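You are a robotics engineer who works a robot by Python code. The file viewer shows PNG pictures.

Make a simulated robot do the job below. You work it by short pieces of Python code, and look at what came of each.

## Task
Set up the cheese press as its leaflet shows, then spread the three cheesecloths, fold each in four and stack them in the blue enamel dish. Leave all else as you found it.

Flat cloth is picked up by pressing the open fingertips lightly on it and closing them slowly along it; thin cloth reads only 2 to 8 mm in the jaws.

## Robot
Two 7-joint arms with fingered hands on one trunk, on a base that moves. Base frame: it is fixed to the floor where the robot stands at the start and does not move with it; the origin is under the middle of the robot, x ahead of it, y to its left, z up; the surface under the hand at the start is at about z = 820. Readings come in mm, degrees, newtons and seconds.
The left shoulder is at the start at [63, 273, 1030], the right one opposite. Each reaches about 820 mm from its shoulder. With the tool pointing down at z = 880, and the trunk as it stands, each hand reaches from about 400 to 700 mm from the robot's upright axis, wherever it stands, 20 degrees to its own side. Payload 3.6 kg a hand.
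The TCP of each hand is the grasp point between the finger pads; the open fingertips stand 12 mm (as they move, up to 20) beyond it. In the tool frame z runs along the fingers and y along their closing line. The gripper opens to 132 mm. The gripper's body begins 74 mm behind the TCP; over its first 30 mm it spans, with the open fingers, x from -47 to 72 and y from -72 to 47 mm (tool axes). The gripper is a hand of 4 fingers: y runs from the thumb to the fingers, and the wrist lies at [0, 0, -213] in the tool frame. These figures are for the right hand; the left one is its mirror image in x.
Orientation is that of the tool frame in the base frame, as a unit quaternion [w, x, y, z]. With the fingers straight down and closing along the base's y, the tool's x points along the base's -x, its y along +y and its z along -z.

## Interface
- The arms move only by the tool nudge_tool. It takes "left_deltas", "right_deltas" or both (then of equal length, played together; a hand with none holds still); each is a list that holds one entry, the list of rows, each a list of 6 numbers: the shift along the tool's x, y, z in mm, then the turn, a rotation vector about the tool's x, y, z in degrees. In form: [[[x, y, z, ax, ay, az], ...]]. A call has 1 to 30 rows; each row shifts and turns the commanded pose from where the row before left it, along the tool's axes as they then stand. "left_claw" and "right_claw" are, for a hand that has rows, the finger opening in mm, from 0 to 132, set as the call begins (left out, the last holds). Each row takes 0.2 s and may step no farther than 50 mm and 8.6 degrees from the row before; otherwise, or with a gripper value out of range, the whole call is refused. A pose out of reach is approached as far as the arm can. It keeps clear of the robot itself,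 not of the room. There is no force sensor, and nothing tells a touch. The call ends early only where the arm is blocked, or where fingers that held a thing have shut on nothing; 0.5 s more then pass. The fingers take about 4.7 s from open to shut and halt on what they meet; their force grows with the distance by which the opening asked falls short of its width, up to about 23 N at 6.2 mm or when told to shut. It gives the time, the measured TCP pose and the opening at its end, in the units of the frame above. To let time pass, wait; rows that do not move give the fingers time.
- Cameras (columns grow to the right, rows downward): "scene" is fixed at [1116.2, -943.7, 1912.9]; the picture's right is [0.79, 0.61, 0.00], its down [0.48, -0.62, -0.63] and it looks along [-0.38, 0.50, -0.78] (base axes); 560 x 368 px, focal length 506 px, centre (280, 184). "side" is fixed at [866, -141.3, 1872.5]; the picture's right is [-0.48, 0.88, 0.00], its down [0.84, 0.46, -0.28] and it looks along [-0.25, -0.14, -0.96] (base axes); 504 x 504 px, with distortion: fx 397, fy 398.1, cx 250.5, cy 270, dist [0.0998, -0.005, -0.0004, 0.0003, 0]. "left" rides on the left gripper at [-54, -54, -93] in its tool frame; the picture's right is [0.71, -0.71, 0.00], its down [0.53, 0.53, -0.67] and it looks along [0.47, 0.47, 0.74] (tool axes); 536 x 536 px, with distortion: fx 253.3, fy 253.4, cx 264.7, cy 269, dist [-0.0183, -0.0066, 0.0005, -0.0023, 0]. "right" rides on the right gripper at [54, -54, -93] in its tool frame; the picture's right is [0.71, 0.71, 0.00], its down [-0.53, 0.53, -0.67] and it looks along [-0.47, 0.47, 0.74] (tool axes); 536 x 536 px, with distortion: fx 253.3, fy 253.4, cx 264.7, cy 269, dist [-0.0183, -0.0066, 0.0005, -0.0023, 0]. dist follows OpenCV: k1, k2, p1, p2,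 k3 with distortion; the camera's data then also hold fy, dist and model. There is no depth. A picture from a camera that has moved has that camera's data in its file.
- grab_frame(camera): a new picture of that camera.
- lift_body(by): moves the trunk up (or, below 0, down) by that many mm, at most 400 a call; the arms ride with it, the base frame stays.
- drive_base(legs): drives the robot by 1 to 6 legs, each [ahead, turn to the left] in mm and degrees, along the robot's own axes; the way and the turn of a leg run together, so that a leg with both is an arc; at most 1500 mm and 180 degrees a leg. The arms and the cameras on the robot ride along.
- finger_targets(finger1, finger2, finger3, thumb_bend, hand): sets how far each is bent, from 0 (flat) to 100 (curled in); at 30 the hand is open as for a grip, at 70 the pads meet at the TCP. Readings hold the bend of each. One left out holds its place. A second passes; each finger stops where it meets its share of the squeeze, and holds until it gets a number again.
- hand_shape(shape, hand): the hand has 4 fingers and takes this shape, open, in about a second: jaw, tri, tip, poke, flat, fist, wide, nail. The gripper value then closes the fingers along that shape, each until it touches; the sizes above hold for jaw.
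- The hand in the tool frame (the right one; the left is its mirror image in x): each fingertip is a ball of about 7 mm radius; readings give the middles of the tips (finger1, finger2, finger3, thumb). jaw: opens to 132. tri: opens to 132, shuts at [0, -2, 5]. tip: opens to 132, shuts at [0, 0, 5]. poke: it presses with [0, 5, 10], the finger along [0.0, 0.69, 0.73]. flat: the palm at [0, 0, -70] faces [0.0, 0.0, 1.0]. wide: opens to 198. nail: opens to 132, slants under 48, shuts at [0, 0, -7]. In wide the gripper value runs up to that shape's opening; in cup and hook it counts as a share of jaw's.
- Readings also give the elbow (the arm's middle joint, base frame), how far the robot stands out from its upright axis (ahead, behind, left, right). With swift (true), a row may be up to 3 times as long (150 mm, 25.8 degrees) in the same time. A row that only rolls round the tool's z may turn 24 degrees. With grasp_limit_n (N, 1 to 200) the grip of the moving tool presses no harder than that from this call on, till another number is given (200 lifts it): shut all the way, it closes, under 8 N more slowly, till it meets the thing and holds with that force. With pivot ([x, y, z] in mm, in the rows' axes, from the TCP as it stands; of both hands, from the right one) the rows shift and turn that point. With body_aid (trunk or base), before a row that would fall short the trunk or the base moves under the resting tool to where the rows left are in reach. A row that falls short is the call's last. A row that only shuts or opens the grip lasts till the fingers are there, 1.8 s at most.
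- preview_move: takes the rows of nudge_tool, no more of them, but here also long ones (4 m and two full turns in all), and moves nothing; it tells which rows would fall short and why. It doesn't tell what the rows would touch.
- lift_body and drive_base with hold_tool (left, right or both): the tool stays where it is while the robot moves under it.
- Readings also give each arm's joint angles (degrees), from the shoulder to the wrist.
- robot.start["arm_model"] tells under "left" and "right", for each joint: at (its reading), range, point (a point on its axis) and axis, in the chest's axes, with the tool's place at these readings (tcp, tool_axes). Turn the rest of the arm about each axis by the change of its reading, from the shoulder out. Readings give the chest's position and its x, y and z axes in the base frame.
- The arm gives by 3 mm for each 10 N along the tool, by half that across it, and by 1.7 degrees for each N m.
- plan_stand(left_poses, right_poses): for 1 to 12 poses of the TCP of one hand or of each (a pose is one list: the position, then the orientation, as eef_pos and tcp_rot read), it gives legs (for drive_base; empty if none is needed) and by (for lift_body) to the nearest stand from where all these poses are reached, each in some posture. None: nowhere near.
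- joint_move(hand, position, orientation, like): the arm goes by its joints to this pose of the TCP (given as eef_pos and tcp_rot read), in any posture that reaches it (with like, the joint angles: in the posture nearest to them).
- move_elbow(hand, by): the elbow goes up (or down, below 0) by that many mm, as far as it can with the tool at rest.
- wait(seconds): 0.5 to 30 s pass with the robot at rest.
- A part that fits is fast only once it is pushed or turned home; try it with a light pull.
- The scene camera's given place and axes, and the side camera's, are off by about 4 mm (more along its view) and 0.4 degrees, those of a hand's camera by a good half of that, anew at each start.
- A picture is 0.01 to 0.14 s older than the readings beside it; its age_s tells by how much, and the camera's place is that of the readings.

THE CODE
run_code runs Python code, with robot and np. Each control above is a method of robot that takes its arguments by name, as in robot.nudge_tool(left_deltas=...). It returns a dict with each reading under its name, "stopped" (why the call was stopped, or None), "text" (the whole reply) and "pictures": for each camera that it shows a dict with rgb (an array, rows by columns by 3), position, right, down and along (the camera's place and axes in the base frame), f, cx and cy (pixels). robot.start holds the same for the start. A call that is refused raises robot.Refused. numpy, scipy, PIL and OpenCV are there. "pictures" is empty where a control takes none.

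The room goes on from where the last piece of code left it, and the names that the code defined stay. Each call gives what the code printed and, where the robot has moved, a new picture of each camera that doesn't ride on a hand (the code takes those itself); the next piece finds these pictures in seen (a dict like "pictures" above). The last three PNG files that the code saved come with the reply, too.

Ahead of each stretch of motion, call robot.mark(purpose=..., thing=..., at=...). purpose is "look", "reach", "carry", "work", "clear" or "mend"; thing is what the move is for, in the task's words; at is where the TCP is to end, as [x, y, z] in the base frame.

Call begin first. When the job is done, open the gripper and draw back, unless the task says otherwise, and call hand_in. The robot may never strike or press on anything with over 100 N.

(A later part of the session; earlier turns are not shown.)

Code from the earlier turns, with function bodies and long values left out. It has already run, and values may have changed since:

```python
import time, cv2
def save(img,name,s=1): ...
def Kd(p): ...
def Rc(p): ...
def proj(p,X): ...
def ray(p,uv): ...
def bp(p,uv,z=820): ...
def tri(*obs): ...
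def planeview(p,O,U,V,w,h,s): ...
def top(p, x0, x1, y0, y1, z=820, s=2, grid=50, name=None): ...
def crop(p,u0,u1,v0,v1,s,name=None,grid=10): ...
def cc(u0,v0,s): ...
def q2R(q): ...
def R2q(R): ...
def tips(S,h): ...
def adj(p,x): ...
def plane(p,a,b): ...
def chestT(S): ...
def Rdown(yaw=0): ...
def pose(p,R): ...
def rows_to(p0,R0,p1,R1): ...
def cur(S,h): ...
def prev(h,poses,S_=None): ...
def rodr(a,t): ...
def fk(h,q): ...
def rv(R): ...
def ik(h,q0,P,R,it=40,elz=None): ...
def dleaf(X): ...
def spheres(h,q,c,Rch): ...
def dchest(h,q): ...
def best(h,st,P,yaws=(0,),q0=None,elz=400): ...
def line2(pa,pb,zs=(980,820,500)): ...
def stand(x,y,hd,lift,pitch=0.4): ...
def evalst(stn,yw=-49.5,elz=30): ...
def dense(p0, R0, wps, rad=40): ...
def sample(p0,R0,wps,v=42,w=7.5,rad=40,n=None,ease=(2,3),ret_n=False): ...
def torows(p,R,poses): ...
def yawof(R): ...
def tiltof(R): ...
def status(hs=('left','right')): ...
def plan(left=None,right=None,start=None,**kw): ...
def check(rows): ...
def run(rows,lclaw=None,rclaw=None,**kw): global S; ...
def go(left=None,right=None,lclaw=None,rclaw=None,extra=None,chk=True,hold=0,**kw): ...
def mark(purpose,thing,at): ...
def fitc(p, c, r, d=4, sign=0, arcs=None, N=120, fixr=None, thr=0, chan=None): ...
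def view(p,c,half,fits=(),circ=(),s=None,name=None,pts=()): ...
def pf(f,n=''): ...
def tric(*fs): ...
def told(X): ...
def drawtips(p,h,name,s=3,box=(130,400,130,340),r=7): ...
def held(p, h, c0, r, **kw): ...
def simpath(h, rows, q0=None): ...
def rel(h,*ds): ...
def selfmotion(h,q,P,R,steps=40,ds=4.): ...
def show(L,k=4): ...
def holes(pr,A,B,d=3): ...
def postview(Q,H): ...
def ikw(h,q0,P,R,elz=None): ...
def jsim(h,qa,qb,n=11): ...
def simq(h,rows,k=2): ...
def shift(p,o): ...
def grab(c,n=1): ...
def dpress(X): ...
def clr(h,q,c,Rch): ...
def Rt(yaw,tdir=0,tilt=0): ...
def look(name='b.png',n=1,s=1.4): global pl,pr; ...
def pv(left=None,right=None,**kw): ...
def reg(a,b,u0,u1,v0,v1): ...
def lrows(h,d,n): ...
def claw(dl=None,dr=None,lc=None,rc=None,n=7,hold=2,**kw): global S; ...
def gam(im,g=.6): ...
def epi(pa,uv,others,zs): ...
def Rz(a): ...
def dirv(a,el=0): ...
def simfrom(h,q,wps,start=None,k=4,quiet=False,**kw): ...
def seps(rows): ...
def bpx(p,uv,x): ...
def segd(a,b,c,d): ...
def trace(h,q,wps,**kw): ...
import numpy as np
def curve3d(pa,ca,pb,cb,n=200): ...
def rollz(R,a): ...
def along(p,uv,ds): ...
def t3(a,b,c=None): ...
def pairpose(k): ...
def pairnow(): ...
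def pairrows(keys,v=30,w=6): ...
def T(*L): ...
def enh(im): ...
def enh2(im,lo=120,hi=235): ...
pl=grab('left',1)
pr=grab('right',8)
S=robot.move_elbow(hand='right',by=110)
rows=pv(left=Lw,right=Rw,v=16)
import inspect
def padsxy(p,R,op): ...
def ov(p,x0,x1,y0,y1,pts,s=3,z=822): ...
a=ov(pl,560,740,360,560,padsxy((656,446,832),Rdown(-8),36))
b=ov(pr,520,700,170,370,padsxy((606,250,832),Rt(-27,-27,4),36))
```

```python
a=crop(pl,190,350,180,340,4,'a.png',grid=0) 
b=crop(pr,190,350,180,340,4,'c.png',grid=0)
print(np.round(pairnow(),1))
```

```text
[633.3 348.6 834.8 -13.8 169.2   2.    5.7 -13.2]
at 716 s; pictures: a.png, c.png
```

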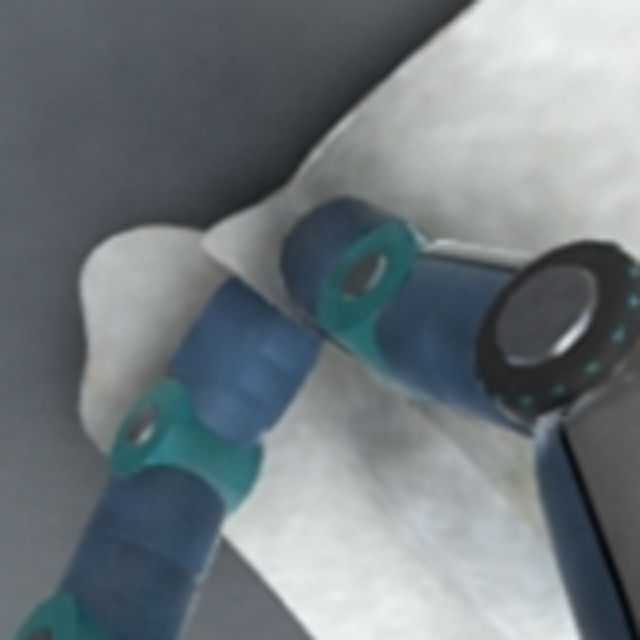

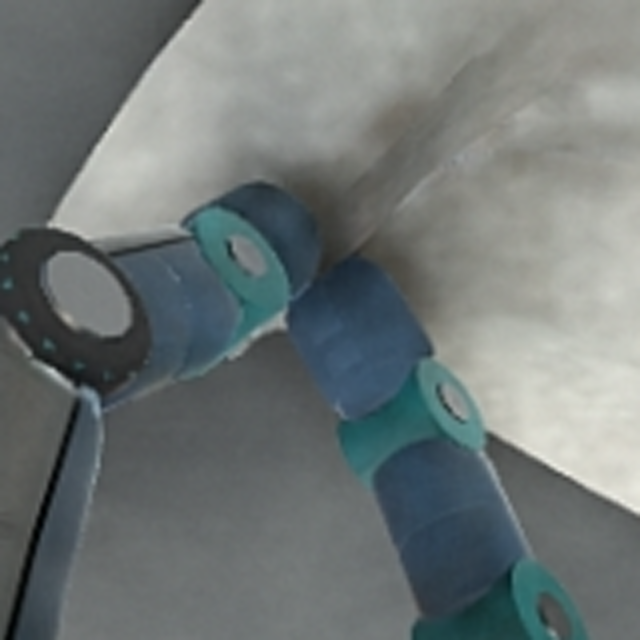

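```python
mark('work','white cheesecloth',[606,268,880])
rows=pairrows([(626,350,880,-13,170,3,4,-10)],v=12)
print(check(rows)); simq('right',rows['right'],2)
run(rows); status(); look(n=2)
```

```text
(True, 'every row is in reach')
[613 267 839] [ 89  -3 -72  32  81 -83 -20] [ 378   93 1087] 34 0
[610 267 857] [ 90  -1 -72  37  81 -84 -18] [ 382   81 1096] 43 0
[607 267 876] [ 91   2 -71  41  81 -86 -18] [ 386   73 1106] 53 0
[607 267 880] [ 91   2 -71  42  82 -86 -18] [ 386   71 1108] 55 0
left [645.8 433.4 876.7] yaw -8.7 tilt [ 2.5 -0.5] open 0.0 q [ 86  49 -86  81 -86  75 -42] elb [ 453  652 1151] leafclr 323
right [606.5 266.3 876.7] yaw -23.4 tilt [ 2.8 -1.3] open 0.0 q [ 91   2 -70  43  81 -87 -17] elb [ 387   70 1106] leafclr 53
t 717.7 base [71.0, 286.3, -7.8] chest [80.5, 282.3, 1117.6] stopped None
at 718 s; pictures: scene, side, b.png
```

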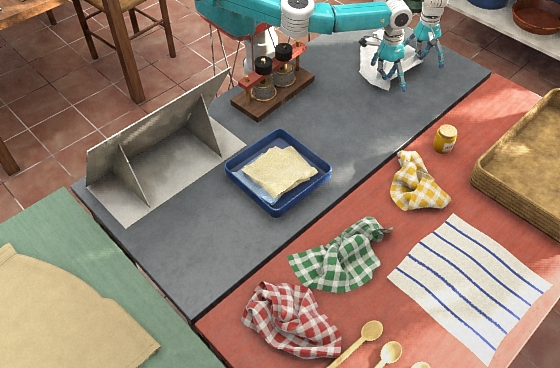

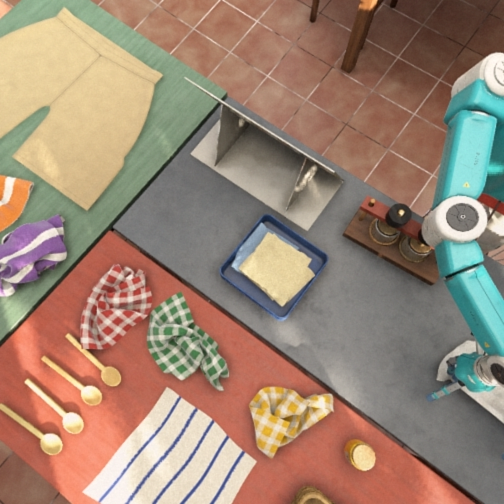

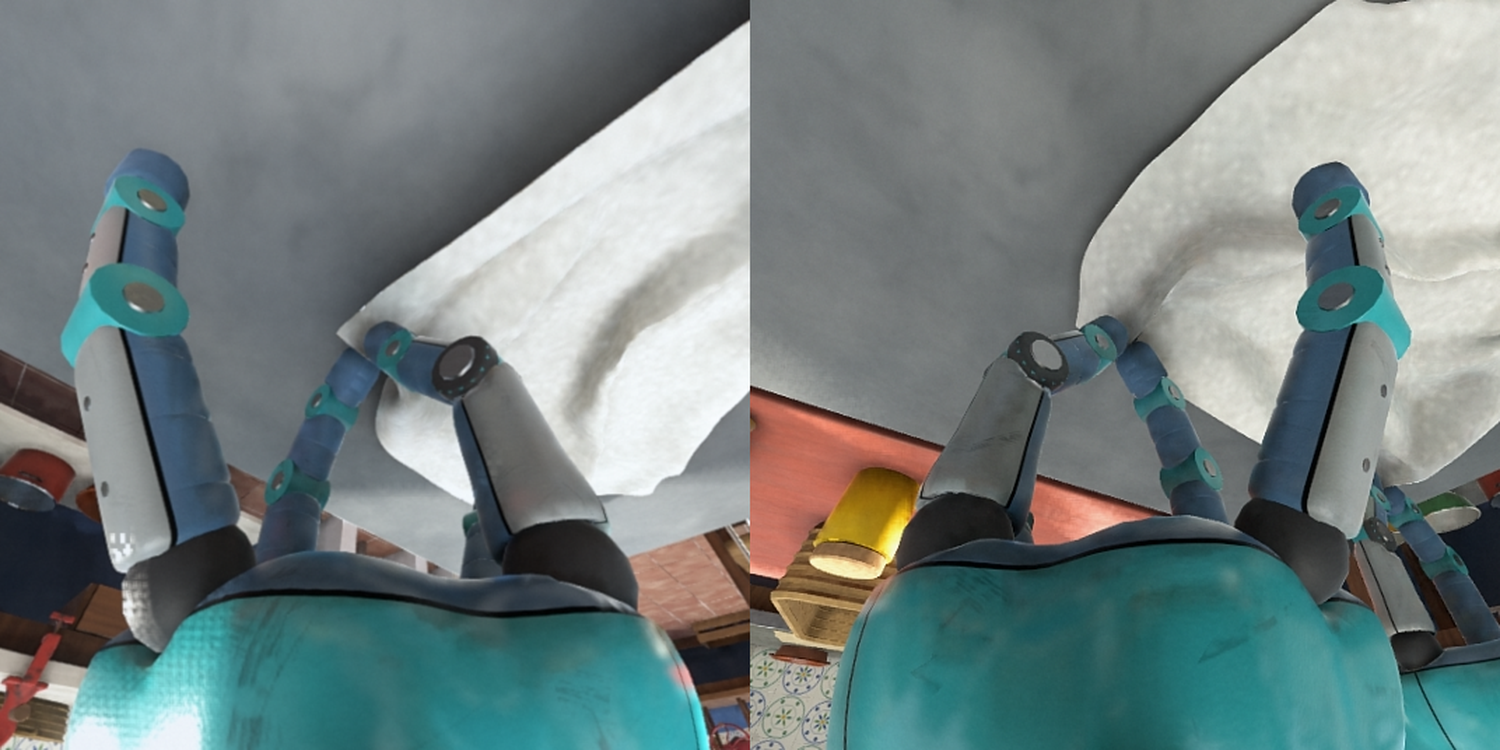

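```python
for key in [[(585,355,970,-11,172,2,2,-5),(520,365,1075,-9,174,0,0,0),(470,370,1140,-8,175,0,0,0)],
            [(585,355,970,-11,172,2,2,-5),(520,365,1075,-9,174,5,0,0),(470,370,1140,-8,175,10,0,0)]]:
    rows=pairrows(key,v=30)
    print(check(rows)); simq('right',rows['right'],3); simq('left',rows['left'],3)
```

```text
(True, 'every row is in reach')
[603 267 886] [ 91   3 -70  45  81 -87 -17] [ 389   64 1109] 56 0
[576 270 954] [ 95   9 -67  57  85 -94 -14] [ 394   41 1142] 90 0
[ 538  275 1026] [ 100   13  -62   65   91 -102  -13] [ 393   31 1178] 126 0
[ 492  280 1095] [ 106   15  -56   71   97 -108   -8] [ 387   28 1214] 153 0
[ 458  283 1140] [ 110   16  -53   75  102 -112   -3] [ 380   29 1239] 169 0
[642 434 886] [ 87  50 -86  82 -85  76 -42] [ 452  655 1155] 322 0
[610 438 954] [ 93  56 -83  92 -81  82 -38] [ 438  677 1194] 311 0
[ 567  445 1026] [ 99  62 -79 100 -74  89 -34] [ 419  696 1231] 315 0
[ 519  453 1095] [106  67 -76 105 -65  96 -29] [ 396  711 1264] 333 0
[ 482  457 1140] [111  70 -73 108 -59 101 -25] [ 379  718 1285] 351 0
(True, 'every row is in reach')
[603 267 886] [ 91   3 -70  45  81 -87 -17] [ 389   65 1109] 56 0
[576 270 954] [ 95   9 -66  57  85 -95 -14] [ 394   42 1142] 90 0
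[ 538  275 1026] [ 100   13  -62   68   89 -101  -11] [ 393   27 1179] 127 0
[ 492  280 1095] [ 106   16  -58   77   93 -106   -5] [ 386   21 1219] 156 0
[ 458  283 1140] [ 111   18  -54   83   96 -110    1] [ 377   21 1248] 174 0
[642 434 886] [ 87  50 -86  82 -85  76 -42] [ 452  655 1155] 322 0
[610 438 954] [ 93  56 -83  92 -81  82 -38] [ 439  676 1194] 311 0
[ 567  445 1026] [ 99  63 -79 102 -75  88 -33] [ 416  700 1232] 314 0
[ 519  453 1095] [106  70 -75 111 -69  93 -26] [ 387  721 1266] 330 0
[ 482  457 1140] [112  74 -71 116 -65  96 -21] [ 365  733 1288] 348 0
at 718 s; pictures: scene, side
```

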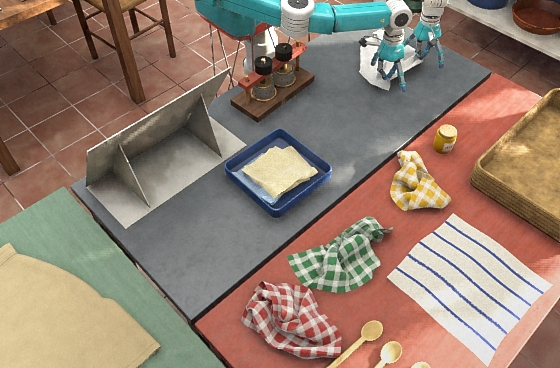

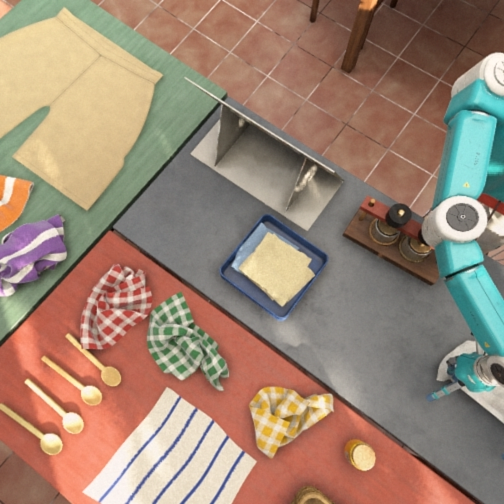

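```python
mark('work','white cheesecloth',[458,283,1140])
rows=pairrows([(585,355,970,-11,171,2,2,-5),(520,365,1075,-9,172,0,0,0),(470,370,1140,-8,172,0,0,0)],v=30)
run(rows); status(); look(n=2)
ps=grab('scene',3); crop(ps,320,480,0,130,5,'a.png',grid=0)
```

```text
left [ 478.9  454.3 1138.6] yaw -8.4 tilt [0.5 0.1] open 0.0 q [111  70 -71 109 -59 101 -24] elb [ 379  718 1283] leafclr 349
right [ 456.1  283.  1140.6] yaw -8.0 tilt [0.4 0.4] open 0.0 q [ 116   21  -63   76  111 -104   -5] elb [ 366   17 1275] leafclr 187
t 720.7 base [71.0, 286.3, -7.8] chest [79.8, 282.4, 1116.8] stopped None
at 722 s; pictures: scene, side, b.png, a.png
```

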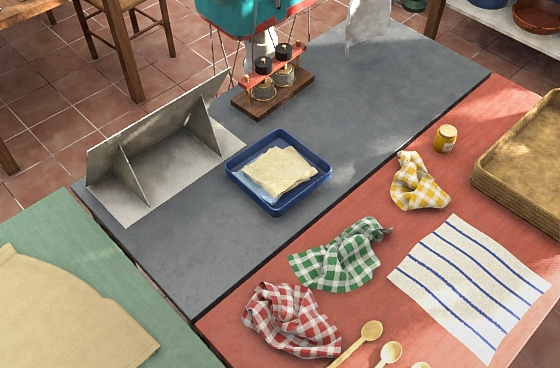

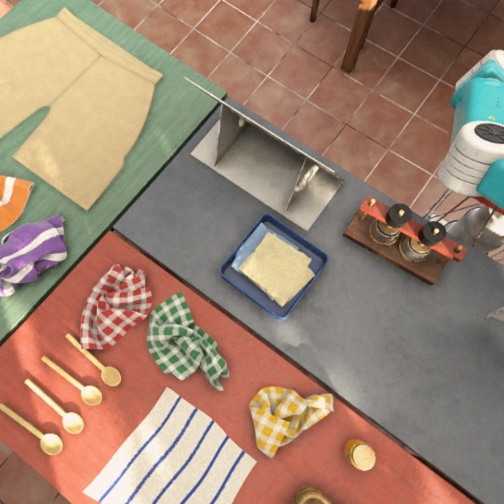

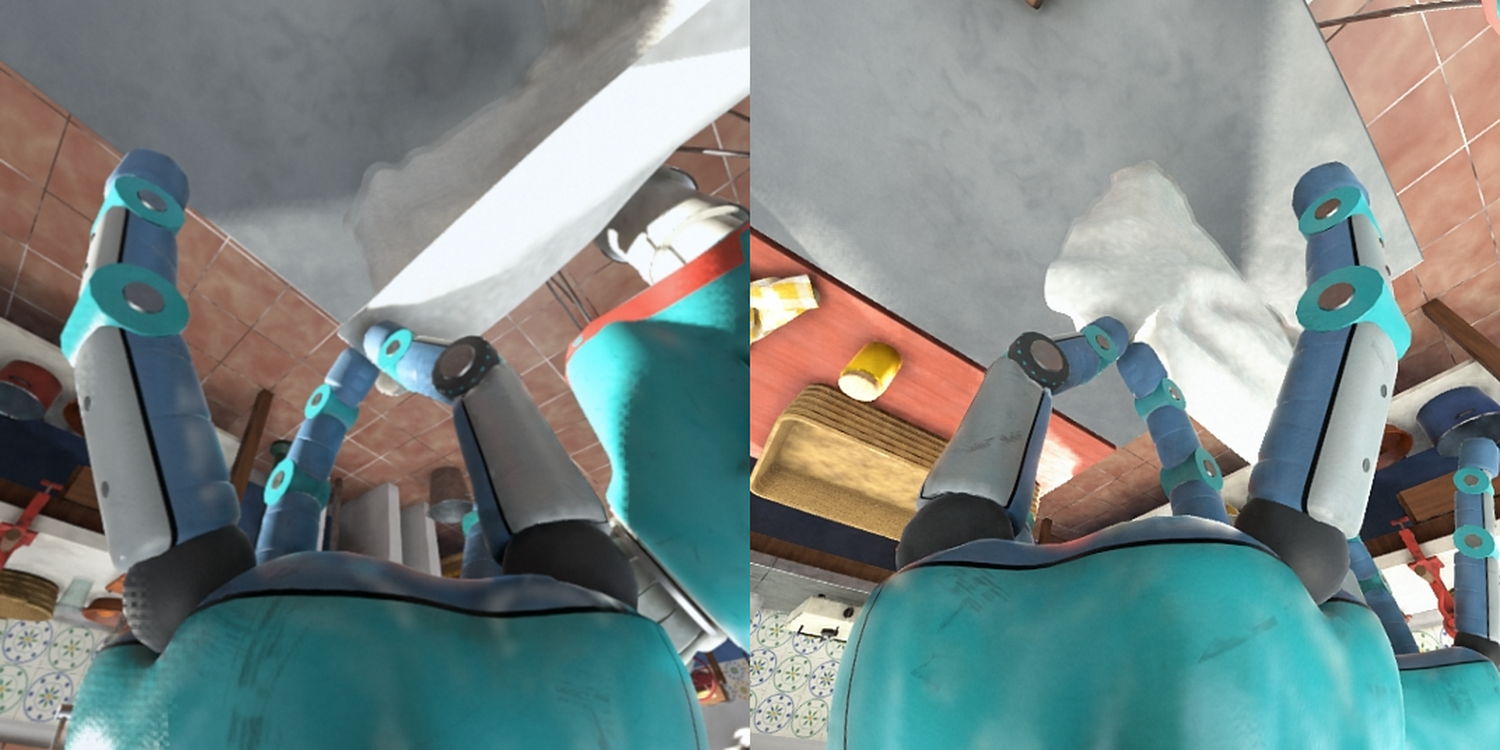

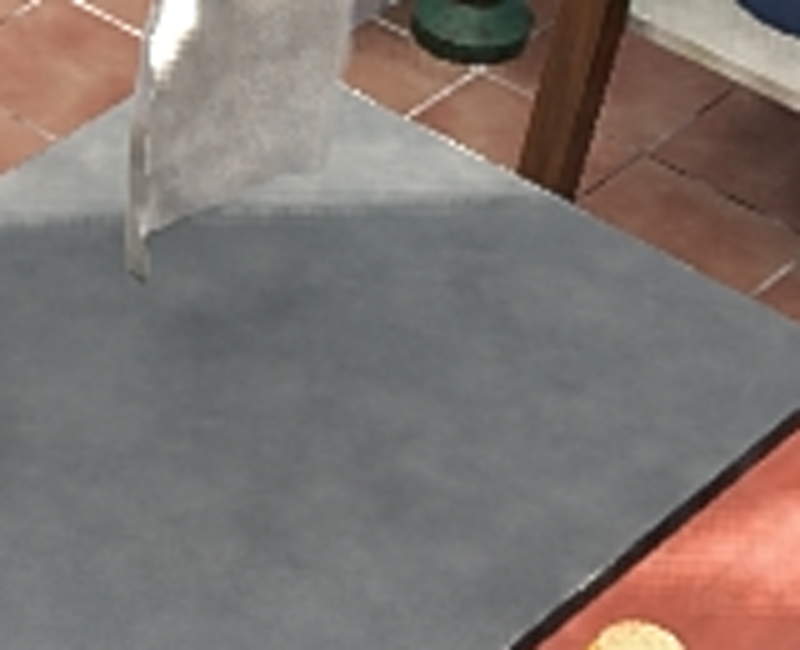

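```python
look(n=3,s=1.5)
ps=grab('scene',4); crop(ps,320,420,0,80,8,'a.png',grid=0)
pd=grab('side',3); crop(pd,424,504,270,370,7,'c.png',grid=0)
```

```text
at 725 s; pictures: b.png, a.png, c.png
```

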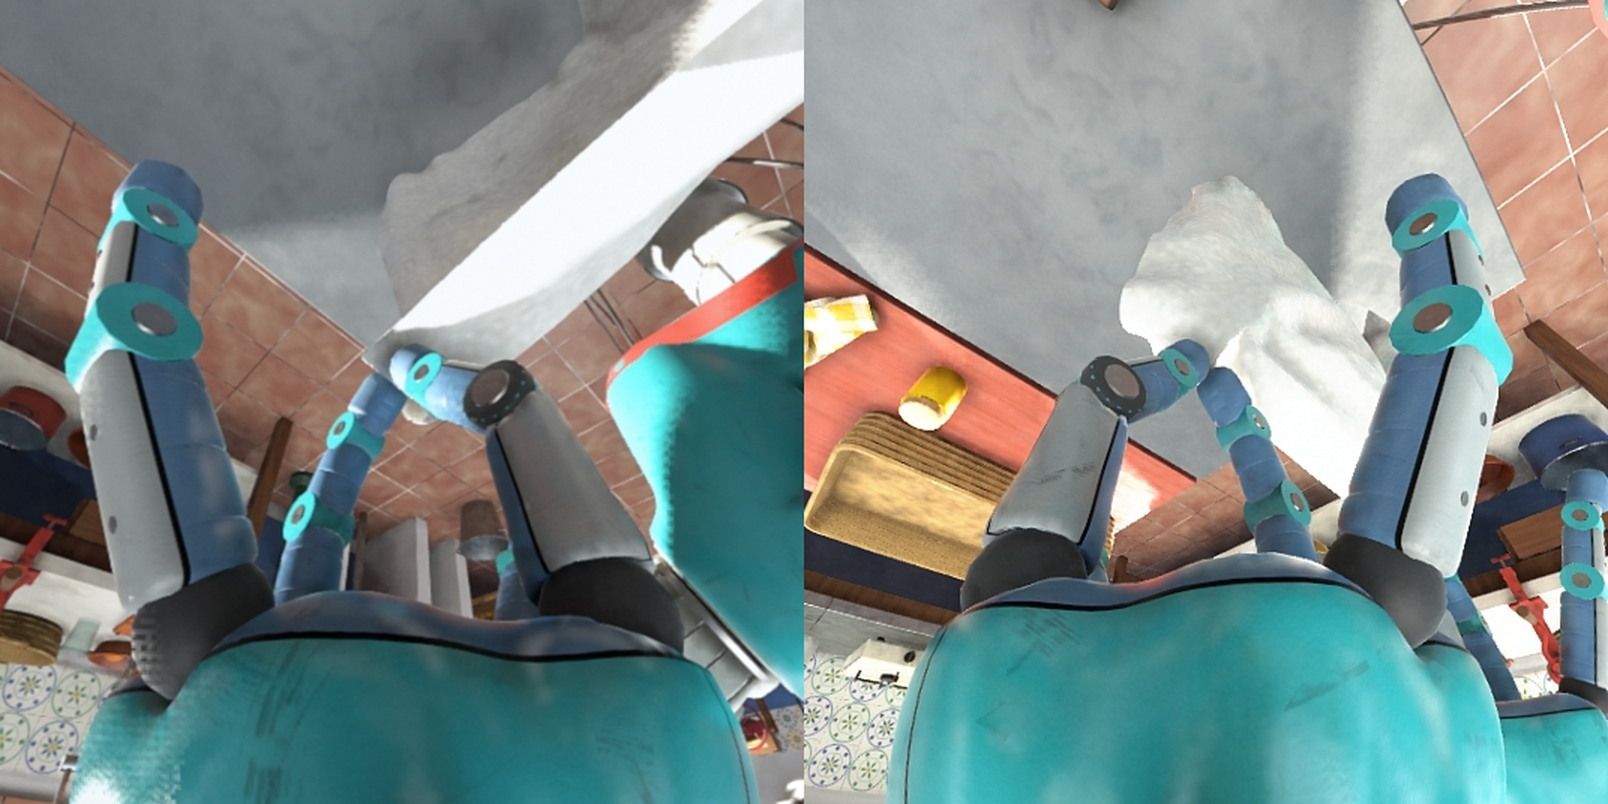

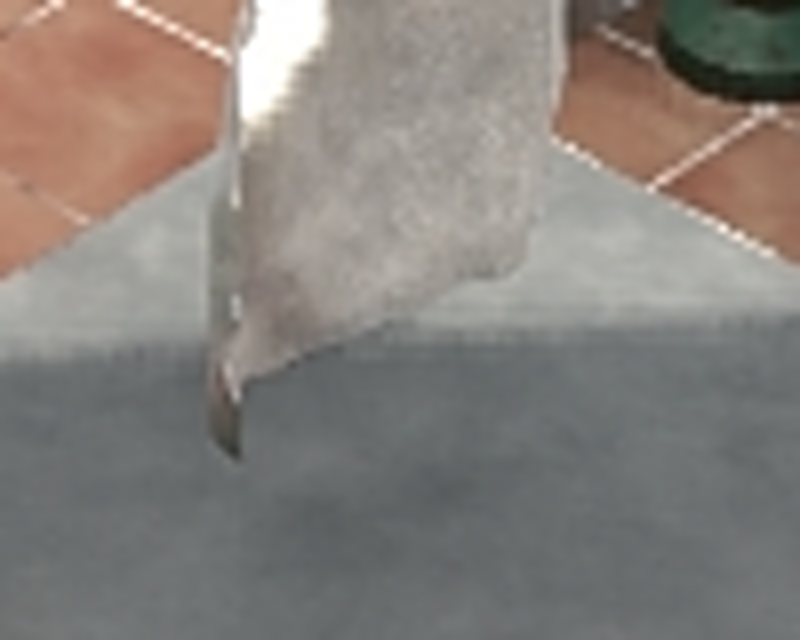

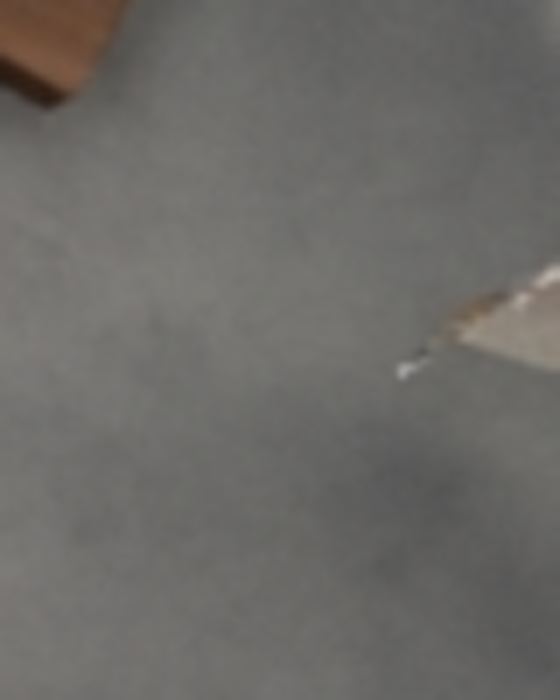

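```python
print(T((ps,(349.4,57.5)),(pd,(481.6,323.1))))
print(T((ps,(350,48)),(pd,(489.5,318.5))))
crop(pr,190,400,90,300,4,'a.png',grid=20)
crop(pl,230,480,0,250,3.5,'c.png',grid=20)
for P in [(470,280,860)]: print(proj(pr,P),proj(pl,P))
```

```text
[457. 293. 860.] [[-0.2, -0.1], [-0.1, 0.3]]
None
[456. 287. 901.] [[-0.6, -0.3], [-0.2, 0.9]]
None
[255.54210358 127.63661263] [377.2338353  -23.36930067]
at 725 s; pictures: a.png, c.png
```

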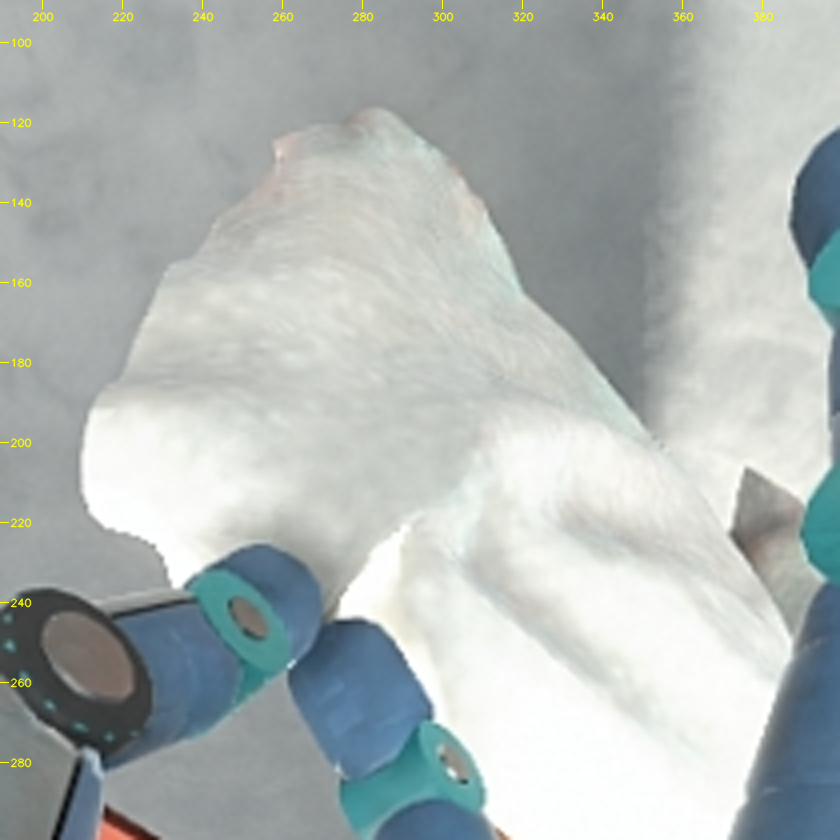

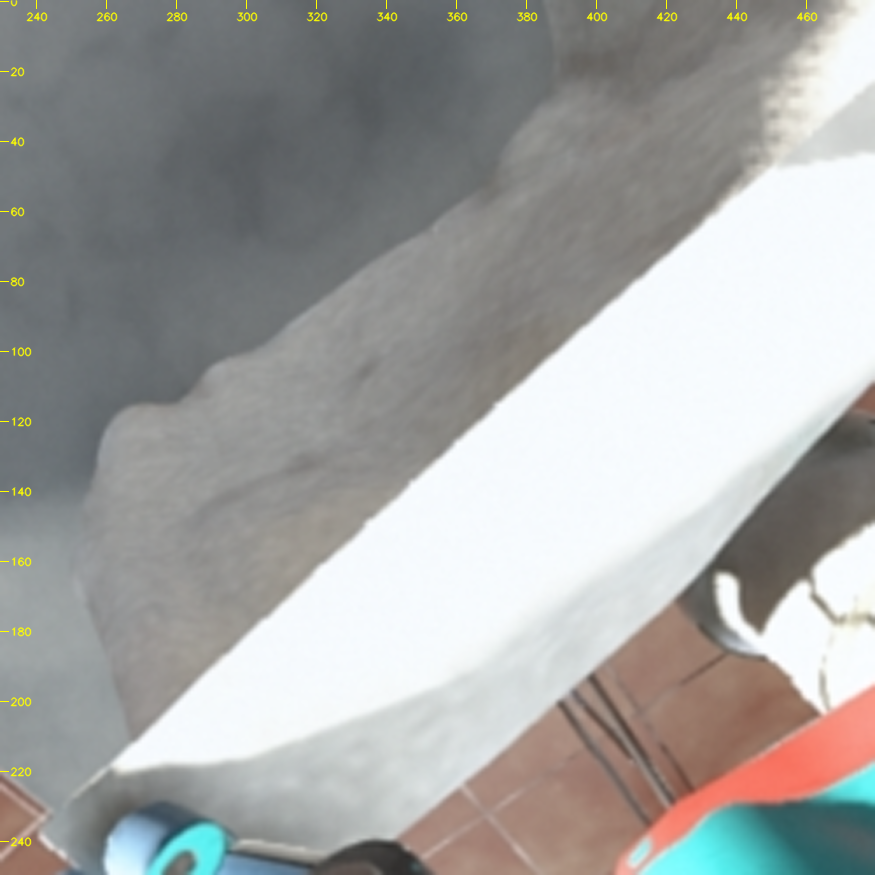

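```python
for z in (860,880,900,930,960,1000,1050,1080): print(z,'R(376,206)',np.round(bp(pr,(376,206),z)) if True else '', 'L(262,118)',np.round(bp(pl,(262,118),z)),'S(385,33)',np.round(bp(ps,(385,33),z)),'L(372,52)',np.round(bp(pl,(372,52),z)),'R(283,117)',np.round(bp(pr,(283,117),z)))
T((pl,(262,118)),(ps,(385,33)))
```

```text
860 R(376,206) [445. 507. 860.] L(262,118) [486. 453. 860.] S(385,33) [481. 485. 860.] L(372,52) [426. 323. 860.] R(283,117) [438. 301. 860.]
880 R(376,206) [442. 493. 880.] L(262,118) [488. 450. 880.] S(385,33) [493. 458. 880.] L(372,52) [432. 327. 880.] R(283,117) [436. 298. 880.]
900 R(376,206) [439. 478. 900.] L(262,118) [490. 447. 900.] S(385,33) [505. 431. 900.] L(372,52) [437. 331. 900.] R(283,117) [433. 294. 900.]
930 R(376,206) [435. 457. 930.] L(262,118) [493. 442. 930.] S(385,33) [524. 390. 930.] L(372,52) [445. 337. 930.] R(283,117) [430. 289. 930.]
960 R(376,206) [431. 435. 960.] L(262,118) [496. 437. 960.] S(385,33) [542. 349. 960.] L(372,52) [453. 342. 960.] R(283,117) [426. 284. 960.]
1000 R(376,206) [ 426.  406. 1000.] L(262,118) [ 500.  430. 1000.] S(385,33) [ 566.  295. 1000.] L(372,52) [ 463.  350. 1000.] R(283,117) [ 421.  277. 1000.]
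1050 R(376,206) [ 419.  370. 1050.] L(262,118) [ 506.  422. 1050.] S(385,33) [ 597.  227. 1050.] L(372,52) [ 476.  359. 1050.] R(283,117) [ 416.  268. 1050.]
1080 R(376,206) [ 415.  348. 1080.] L(262,118) [ 509.  418. 1080.] S(385,33) [ 615.  186. 1080.] L(372,52) [ 484.  365. 1080.] R(283,117) [ 412.  263. 1080.]
[492. 451. 885.] [[-3.1, -0.9], [-1.1, -0.2]]
at 725 s; pictures: none, as the robot has not moved
```

```python
def ln(x): return 345+(675-x)*0.14
print([ (j['range']) for j in robot.start['arm_model']['right']['joints']] if 'joints' in robot.start['arm_model']['right'] else robot.start['arm_model']['right'].keys())
for x0,tl in((335,0),(335,-8),(350,0)):
    rows=pairrows([(x0,ln(x0),1122,-8,172,tl,0,0)],v=25)
    print(x0,tl,check(rows)); simq('right',rows['right'],10); simq('left',rows['left'],10)
print({k:v for k,v in S.items() if 'stand' in k or 'out' in k})
```

```text
dict_keys(['at', 'range', 'point', 'axis', 'slides', 'tcp', 'tool_axes'])
335 0 (True, 'every row is in reach')
[ 448  284 1139] [ 116   21  -64   77  111 -103   -3] [ 366   18 1274] 186 0
[ 323  307 1122] [119  20 -60 100 118 -97  20] [ 359   24 1288] 193 0
[ 471  456 1139] [111  71 -71 111 -59 101 -23] [ 377  721 1283] 346 0
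[ 347  478 1122] [115  82 -66 136 -46  95  -7] [ 329  763 1292] 321 0
335 -8 (True, 'every row is in reach')
[ 448  284 1139] [ 116   21  -63   77  112 -104   -4] [ 366   18 1274] 186 0
[ 323  307 1122] [115  20 -59  96 122 -98  18] [ 367   21 1272] 185 0
[ 471  456 1139] [111  71 -71 110 -58 101 -23] [ 377  720 1283] 346 0
[ 347  478 1122] [113  80 -67 131 -42  97 -10] [ 340  757 1287] 315 0
350 0 (True, 'every row is in reach')
[ 448  285 1138] [ 116   21  -64   78  111 -103   -3] [ 366   18 1274] 186 0
[ 338  305 1122] [118  21 -60  98 117 -97  18] [ 361   21 1284] 191 0
[ 471  456 1138] [111  71 -71 111 -59 101 -23] [ 376  721 1283] 346 0
[ 362  476 1122] [114  81 -67 133 -48  95  -9] [ 334  760 1290] 321 0
{"left joints allow a turn about the tool's z of": [150.0, -220.0], "right joints allow a turn about the tool's z of": [200.0, -170.0], 'stands out': [470.0, 260.0, 530.0, 340.0]}
at 725 s; pictures: scene, side
```

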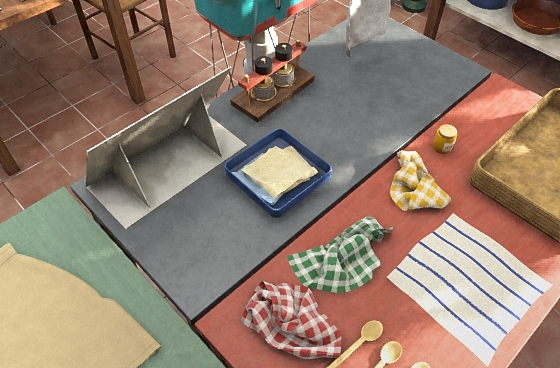

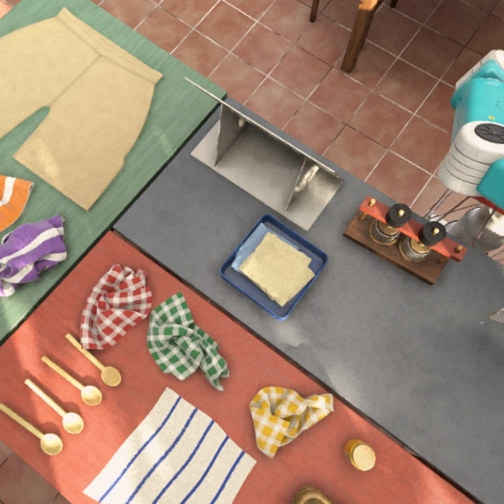

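```python
mark('work','white cheesecloth',[463,288,1055])
r1=pairrows([(350,ln(350),1124,-8,172,0,0,0)],v=20)
ok,t=check(r1); print(ok,t)
run(r1); status()
r2=pairrows([(385,ln(385),1101,-8,172,0,0,0),(430,ln(430),1080,-8,172,1,0,0),(475,ln(475),1056,-8,172,2,0,0)],v=18)
ok,t=check(r2); print(ok,t)
if ok: run(r2); status()
look(n=1,s=1.5)
ps=grab('scene',3); crop(ps,310,430,0,90,8,'a.png',grid=0)
pd=grab('side',2); crop(pd,424,504,250,370,7,'c.png',grid=0)
```

```text
True every row is in reach
left [ 362.6  475.3 1124.4] yaw -7.9 tilt [-0.1 -0.2] open 0.0 q [114  81 -66 133 -48  95  -9] elb [ 333  760 1291] leafclr 324
right [ 338.5  305.2 1124.2] yaw -7.6 tilt [0. 0.] open 0.0 q [120  22 -63  98 120 -95  16] elb [ 354   19 1298] leafclr 198
t 727.1 base [71.0, 286.3, -7.8] chest [79.6, 282.4, 1117.0] stopped None
True every row is in reach
left [ 486.4  458.9 1056.2] yaw -7.9 tilt [1.6 0. ] open 0.0 q [102  72 -75 118 -68  91 -22] elb [ 385  732 1252] leafclr 303
right [ 462.2  287.5 1055.8] yaw -8.0 tilt [ 1.5 -0.1] open 0.0 q [111  20 -72  84 107 -93  -2] elb [ 378   10 1245] leafclr 168
t 729.5 base [71.0, 286.3, -7.8] chest [80.1, 282.1, 1117.9] stopped None
at 730 s; pictures: scene, side, b.png, a.png, c.png
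```

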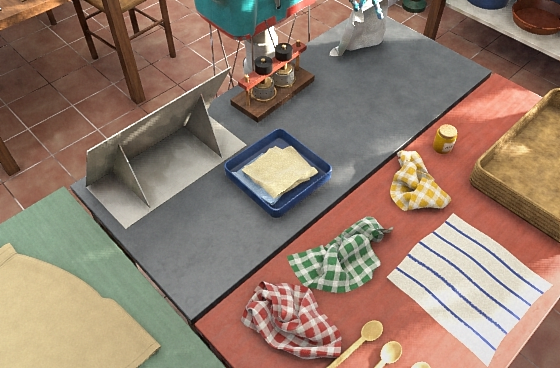

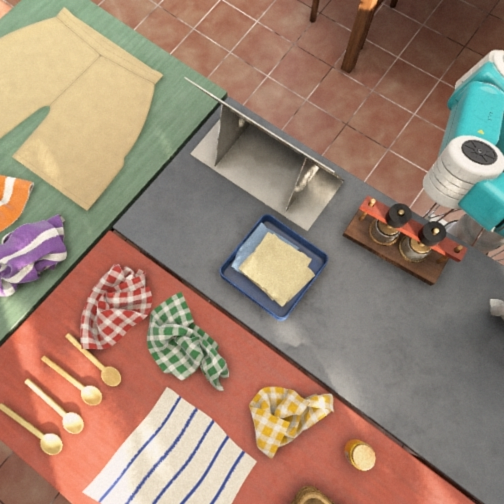

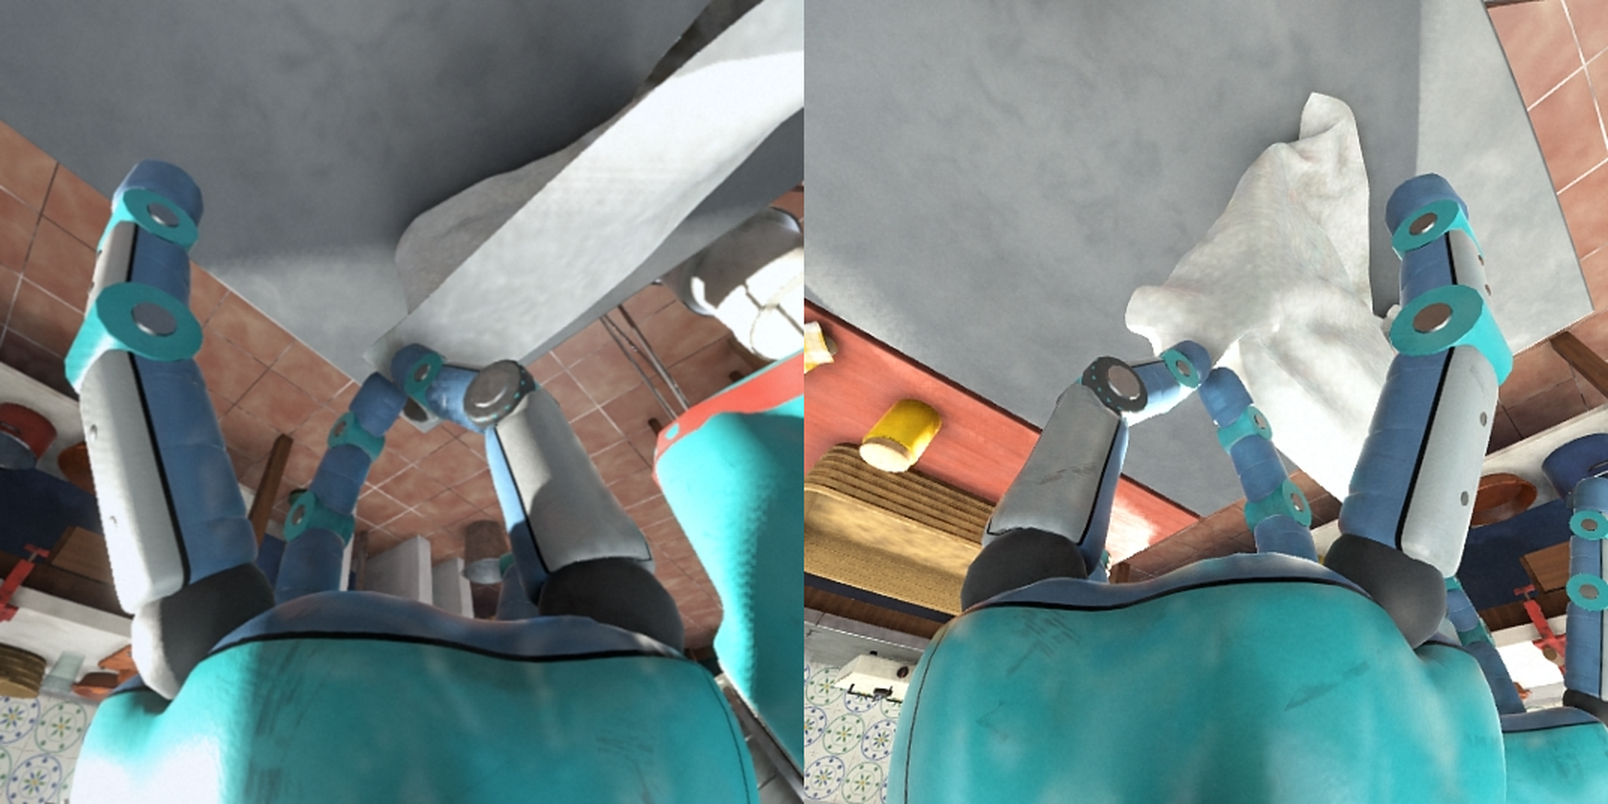

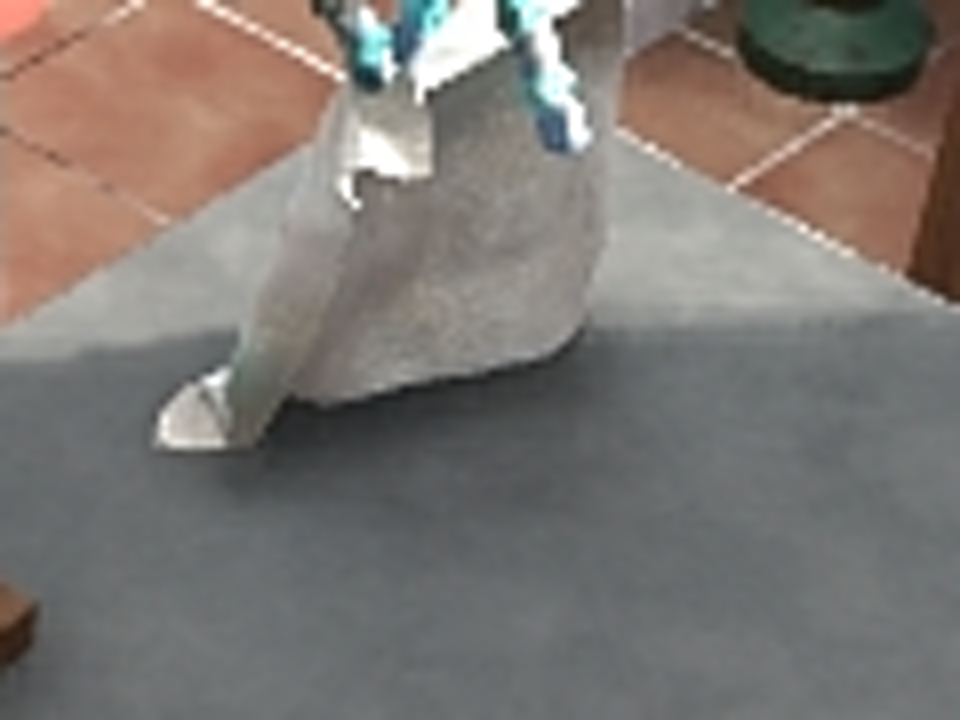

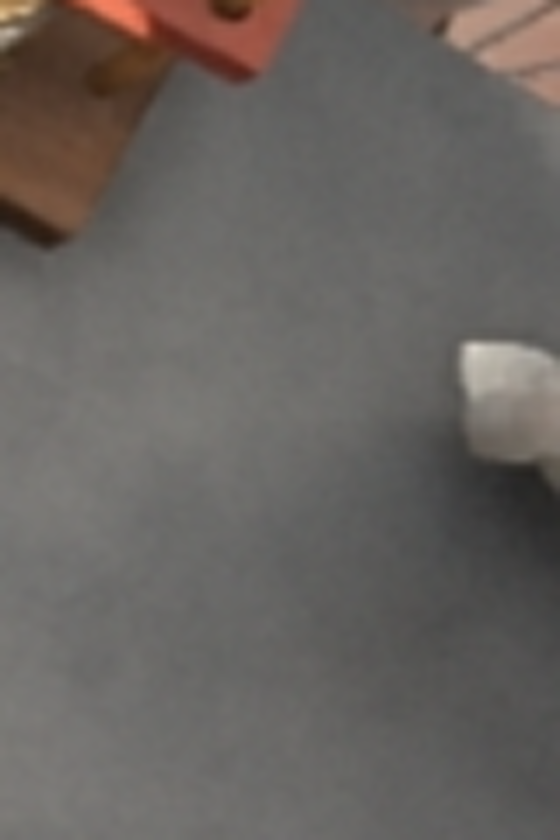

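```python
look(n=3)
crop(pr,200,410,40,260,4.5,'a.png',grid=20)
print(np.round(bp(pr,(340.7,62.7),824)),np.round(bp(ps,(329.5,56),824)),np.round(bp(pd,(490,299),824)))
T((pr,(340.7,62.7)),(ps,(329.5,56)),(pd,(490,299)))
T((pr,(331,94)),(ps,(341,56)),(pd,(493,315)))
print(np.round(bp(ps,(350,50.5),826)),np.round(bp(ps,(378,44.5),826)),np.round(bp(pl,(275,145),826)),np.round(bp(pl,(380,98),826)))
print(np.round(bp(pr,(379,205),824)),np.round(bp(pr,(376,125),824)))
```

```text
[369. 309. 824.] [377. 299. 824.] [371. 305. 824.]
[368. 311. 813.] [[-0.5, -0.8], [-0.4, -0.1], [0.3, 0.8]]
[400. 328. 815.] [[-1.2, 8.2], [-1.3, 0.7], [0.3, -1.4]]
[417. 366. 826.] [476. 457. 826.] [475. 463. 826.] [415. 356. 826.]
[445. 474. 824.] [383. 385. 824.]
at 730 s; pictures: b.png, a.png
```

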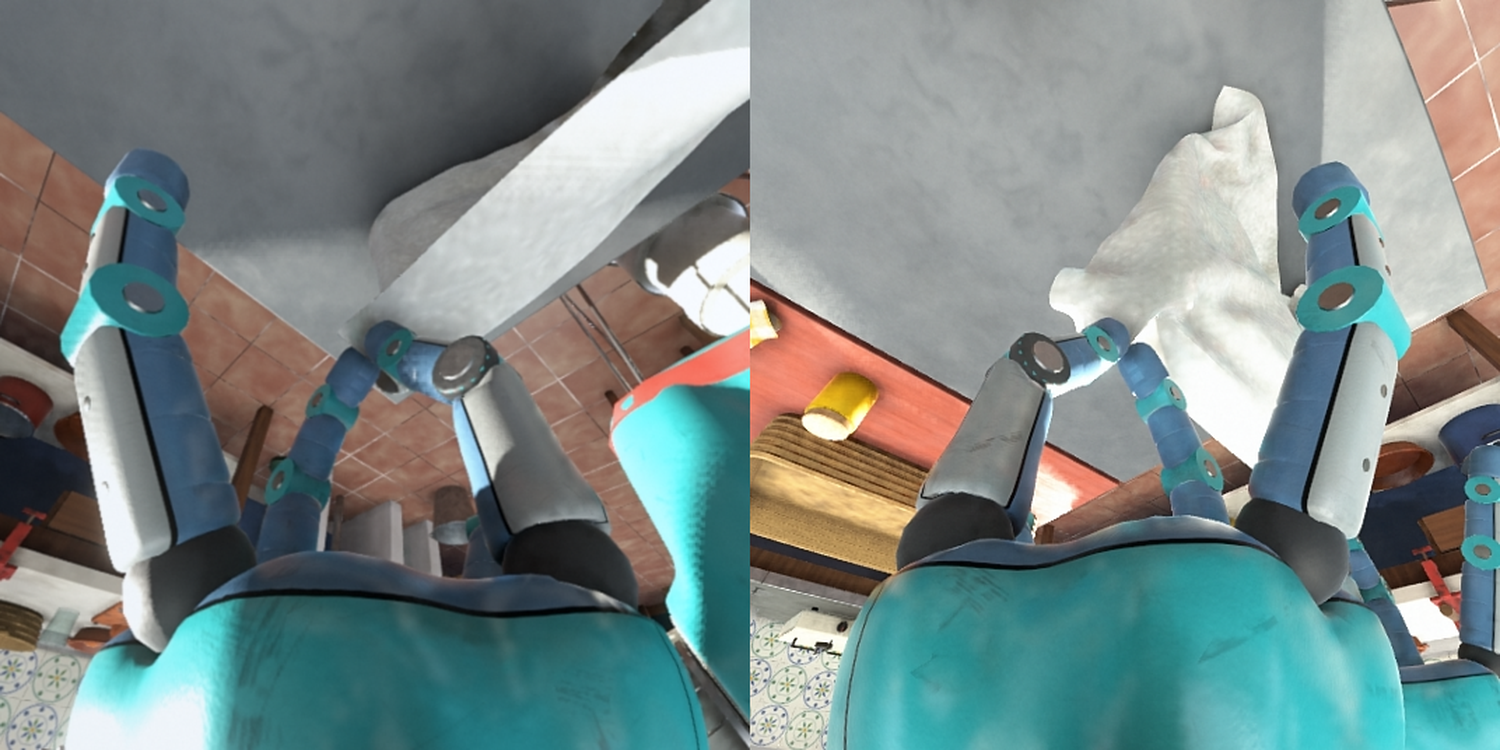

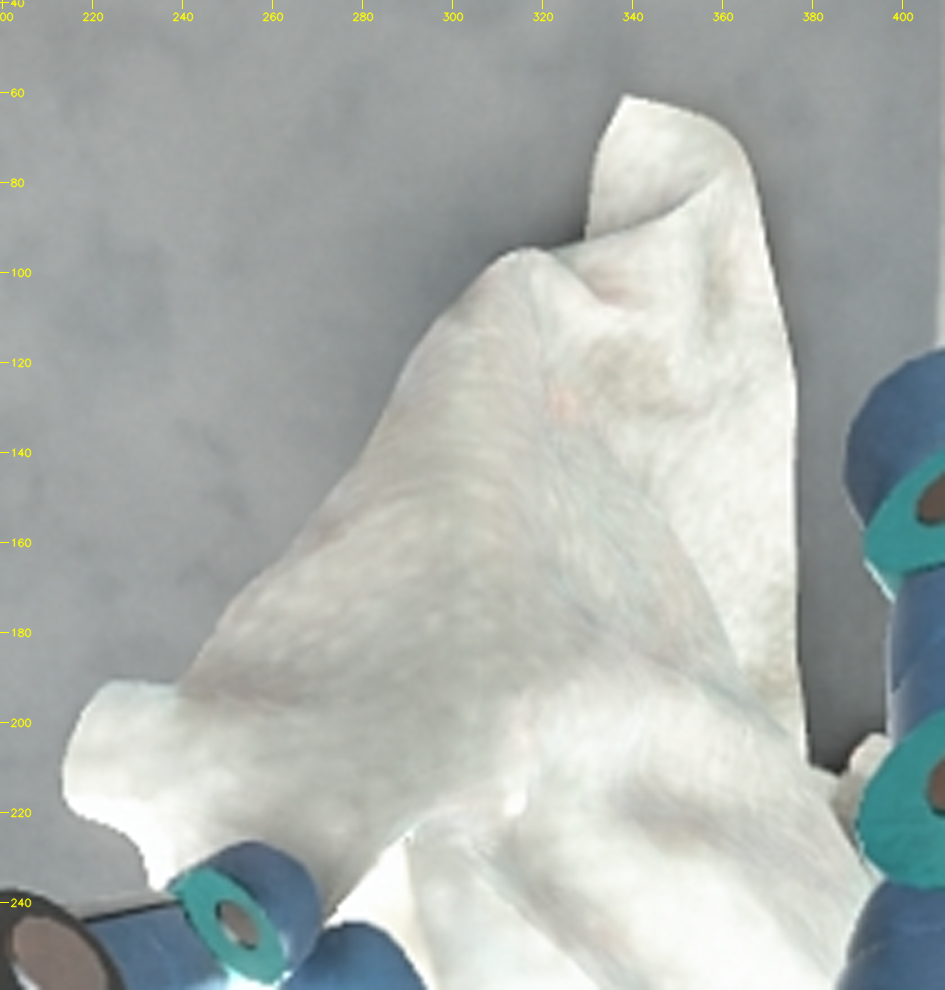

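```python
mark('work','white cheesecloth',[610,270,945])
r2=pairrows([(550,ln(550),1005,-8,173,5,0,0),(622,ln(622),945,-8,174,10,0,0)],v=20)
ok,t=check(r2); print(ok,t); simq('right',r2['right'],4)
if ok: run(r2); status()
look(n=2,s=1.5)
ps=grab('scene',3); crop(ps,310,450,0,110,7,'a.png',grid=0)
```

```text
True every row is in reach
[ 468  287 1053] [111  20 -72  83 106 -93  -3] [ 380   11 1241] 164 0
[ 524  279 1015] [107  17 -76  74 100 -90 -11] [ 386   19 1217] 142 0
[582 270 970] [104  13 -80  62  95 -85 -20] [ 391   35 1188] 136 0
[610 266 945] [102  10 -82  55  92 -81 -24] [ 391   47 1171] 119 0
left [634.8 438.7 946.1] yaw -7.7 tilt [10.  -1.5] open 0.0 q [ 91  57 -82  94 -89  77 -34] elb [ 436  683 1188] leafclr 318
right [610.6 265.9 945.2] yaw -7.9 tilt [ 9.8 -1.4] open 0.0 q [102  10 -82  55  93 -81 -24] elb [ 391   46 1174] leafclr 121
t 733.0 base [71.0, 286.3, -7.8] chest [80.3, 282.3, 1118.1] stopped None
at 733 s; pictures: scene, side, b.png, a.png
```

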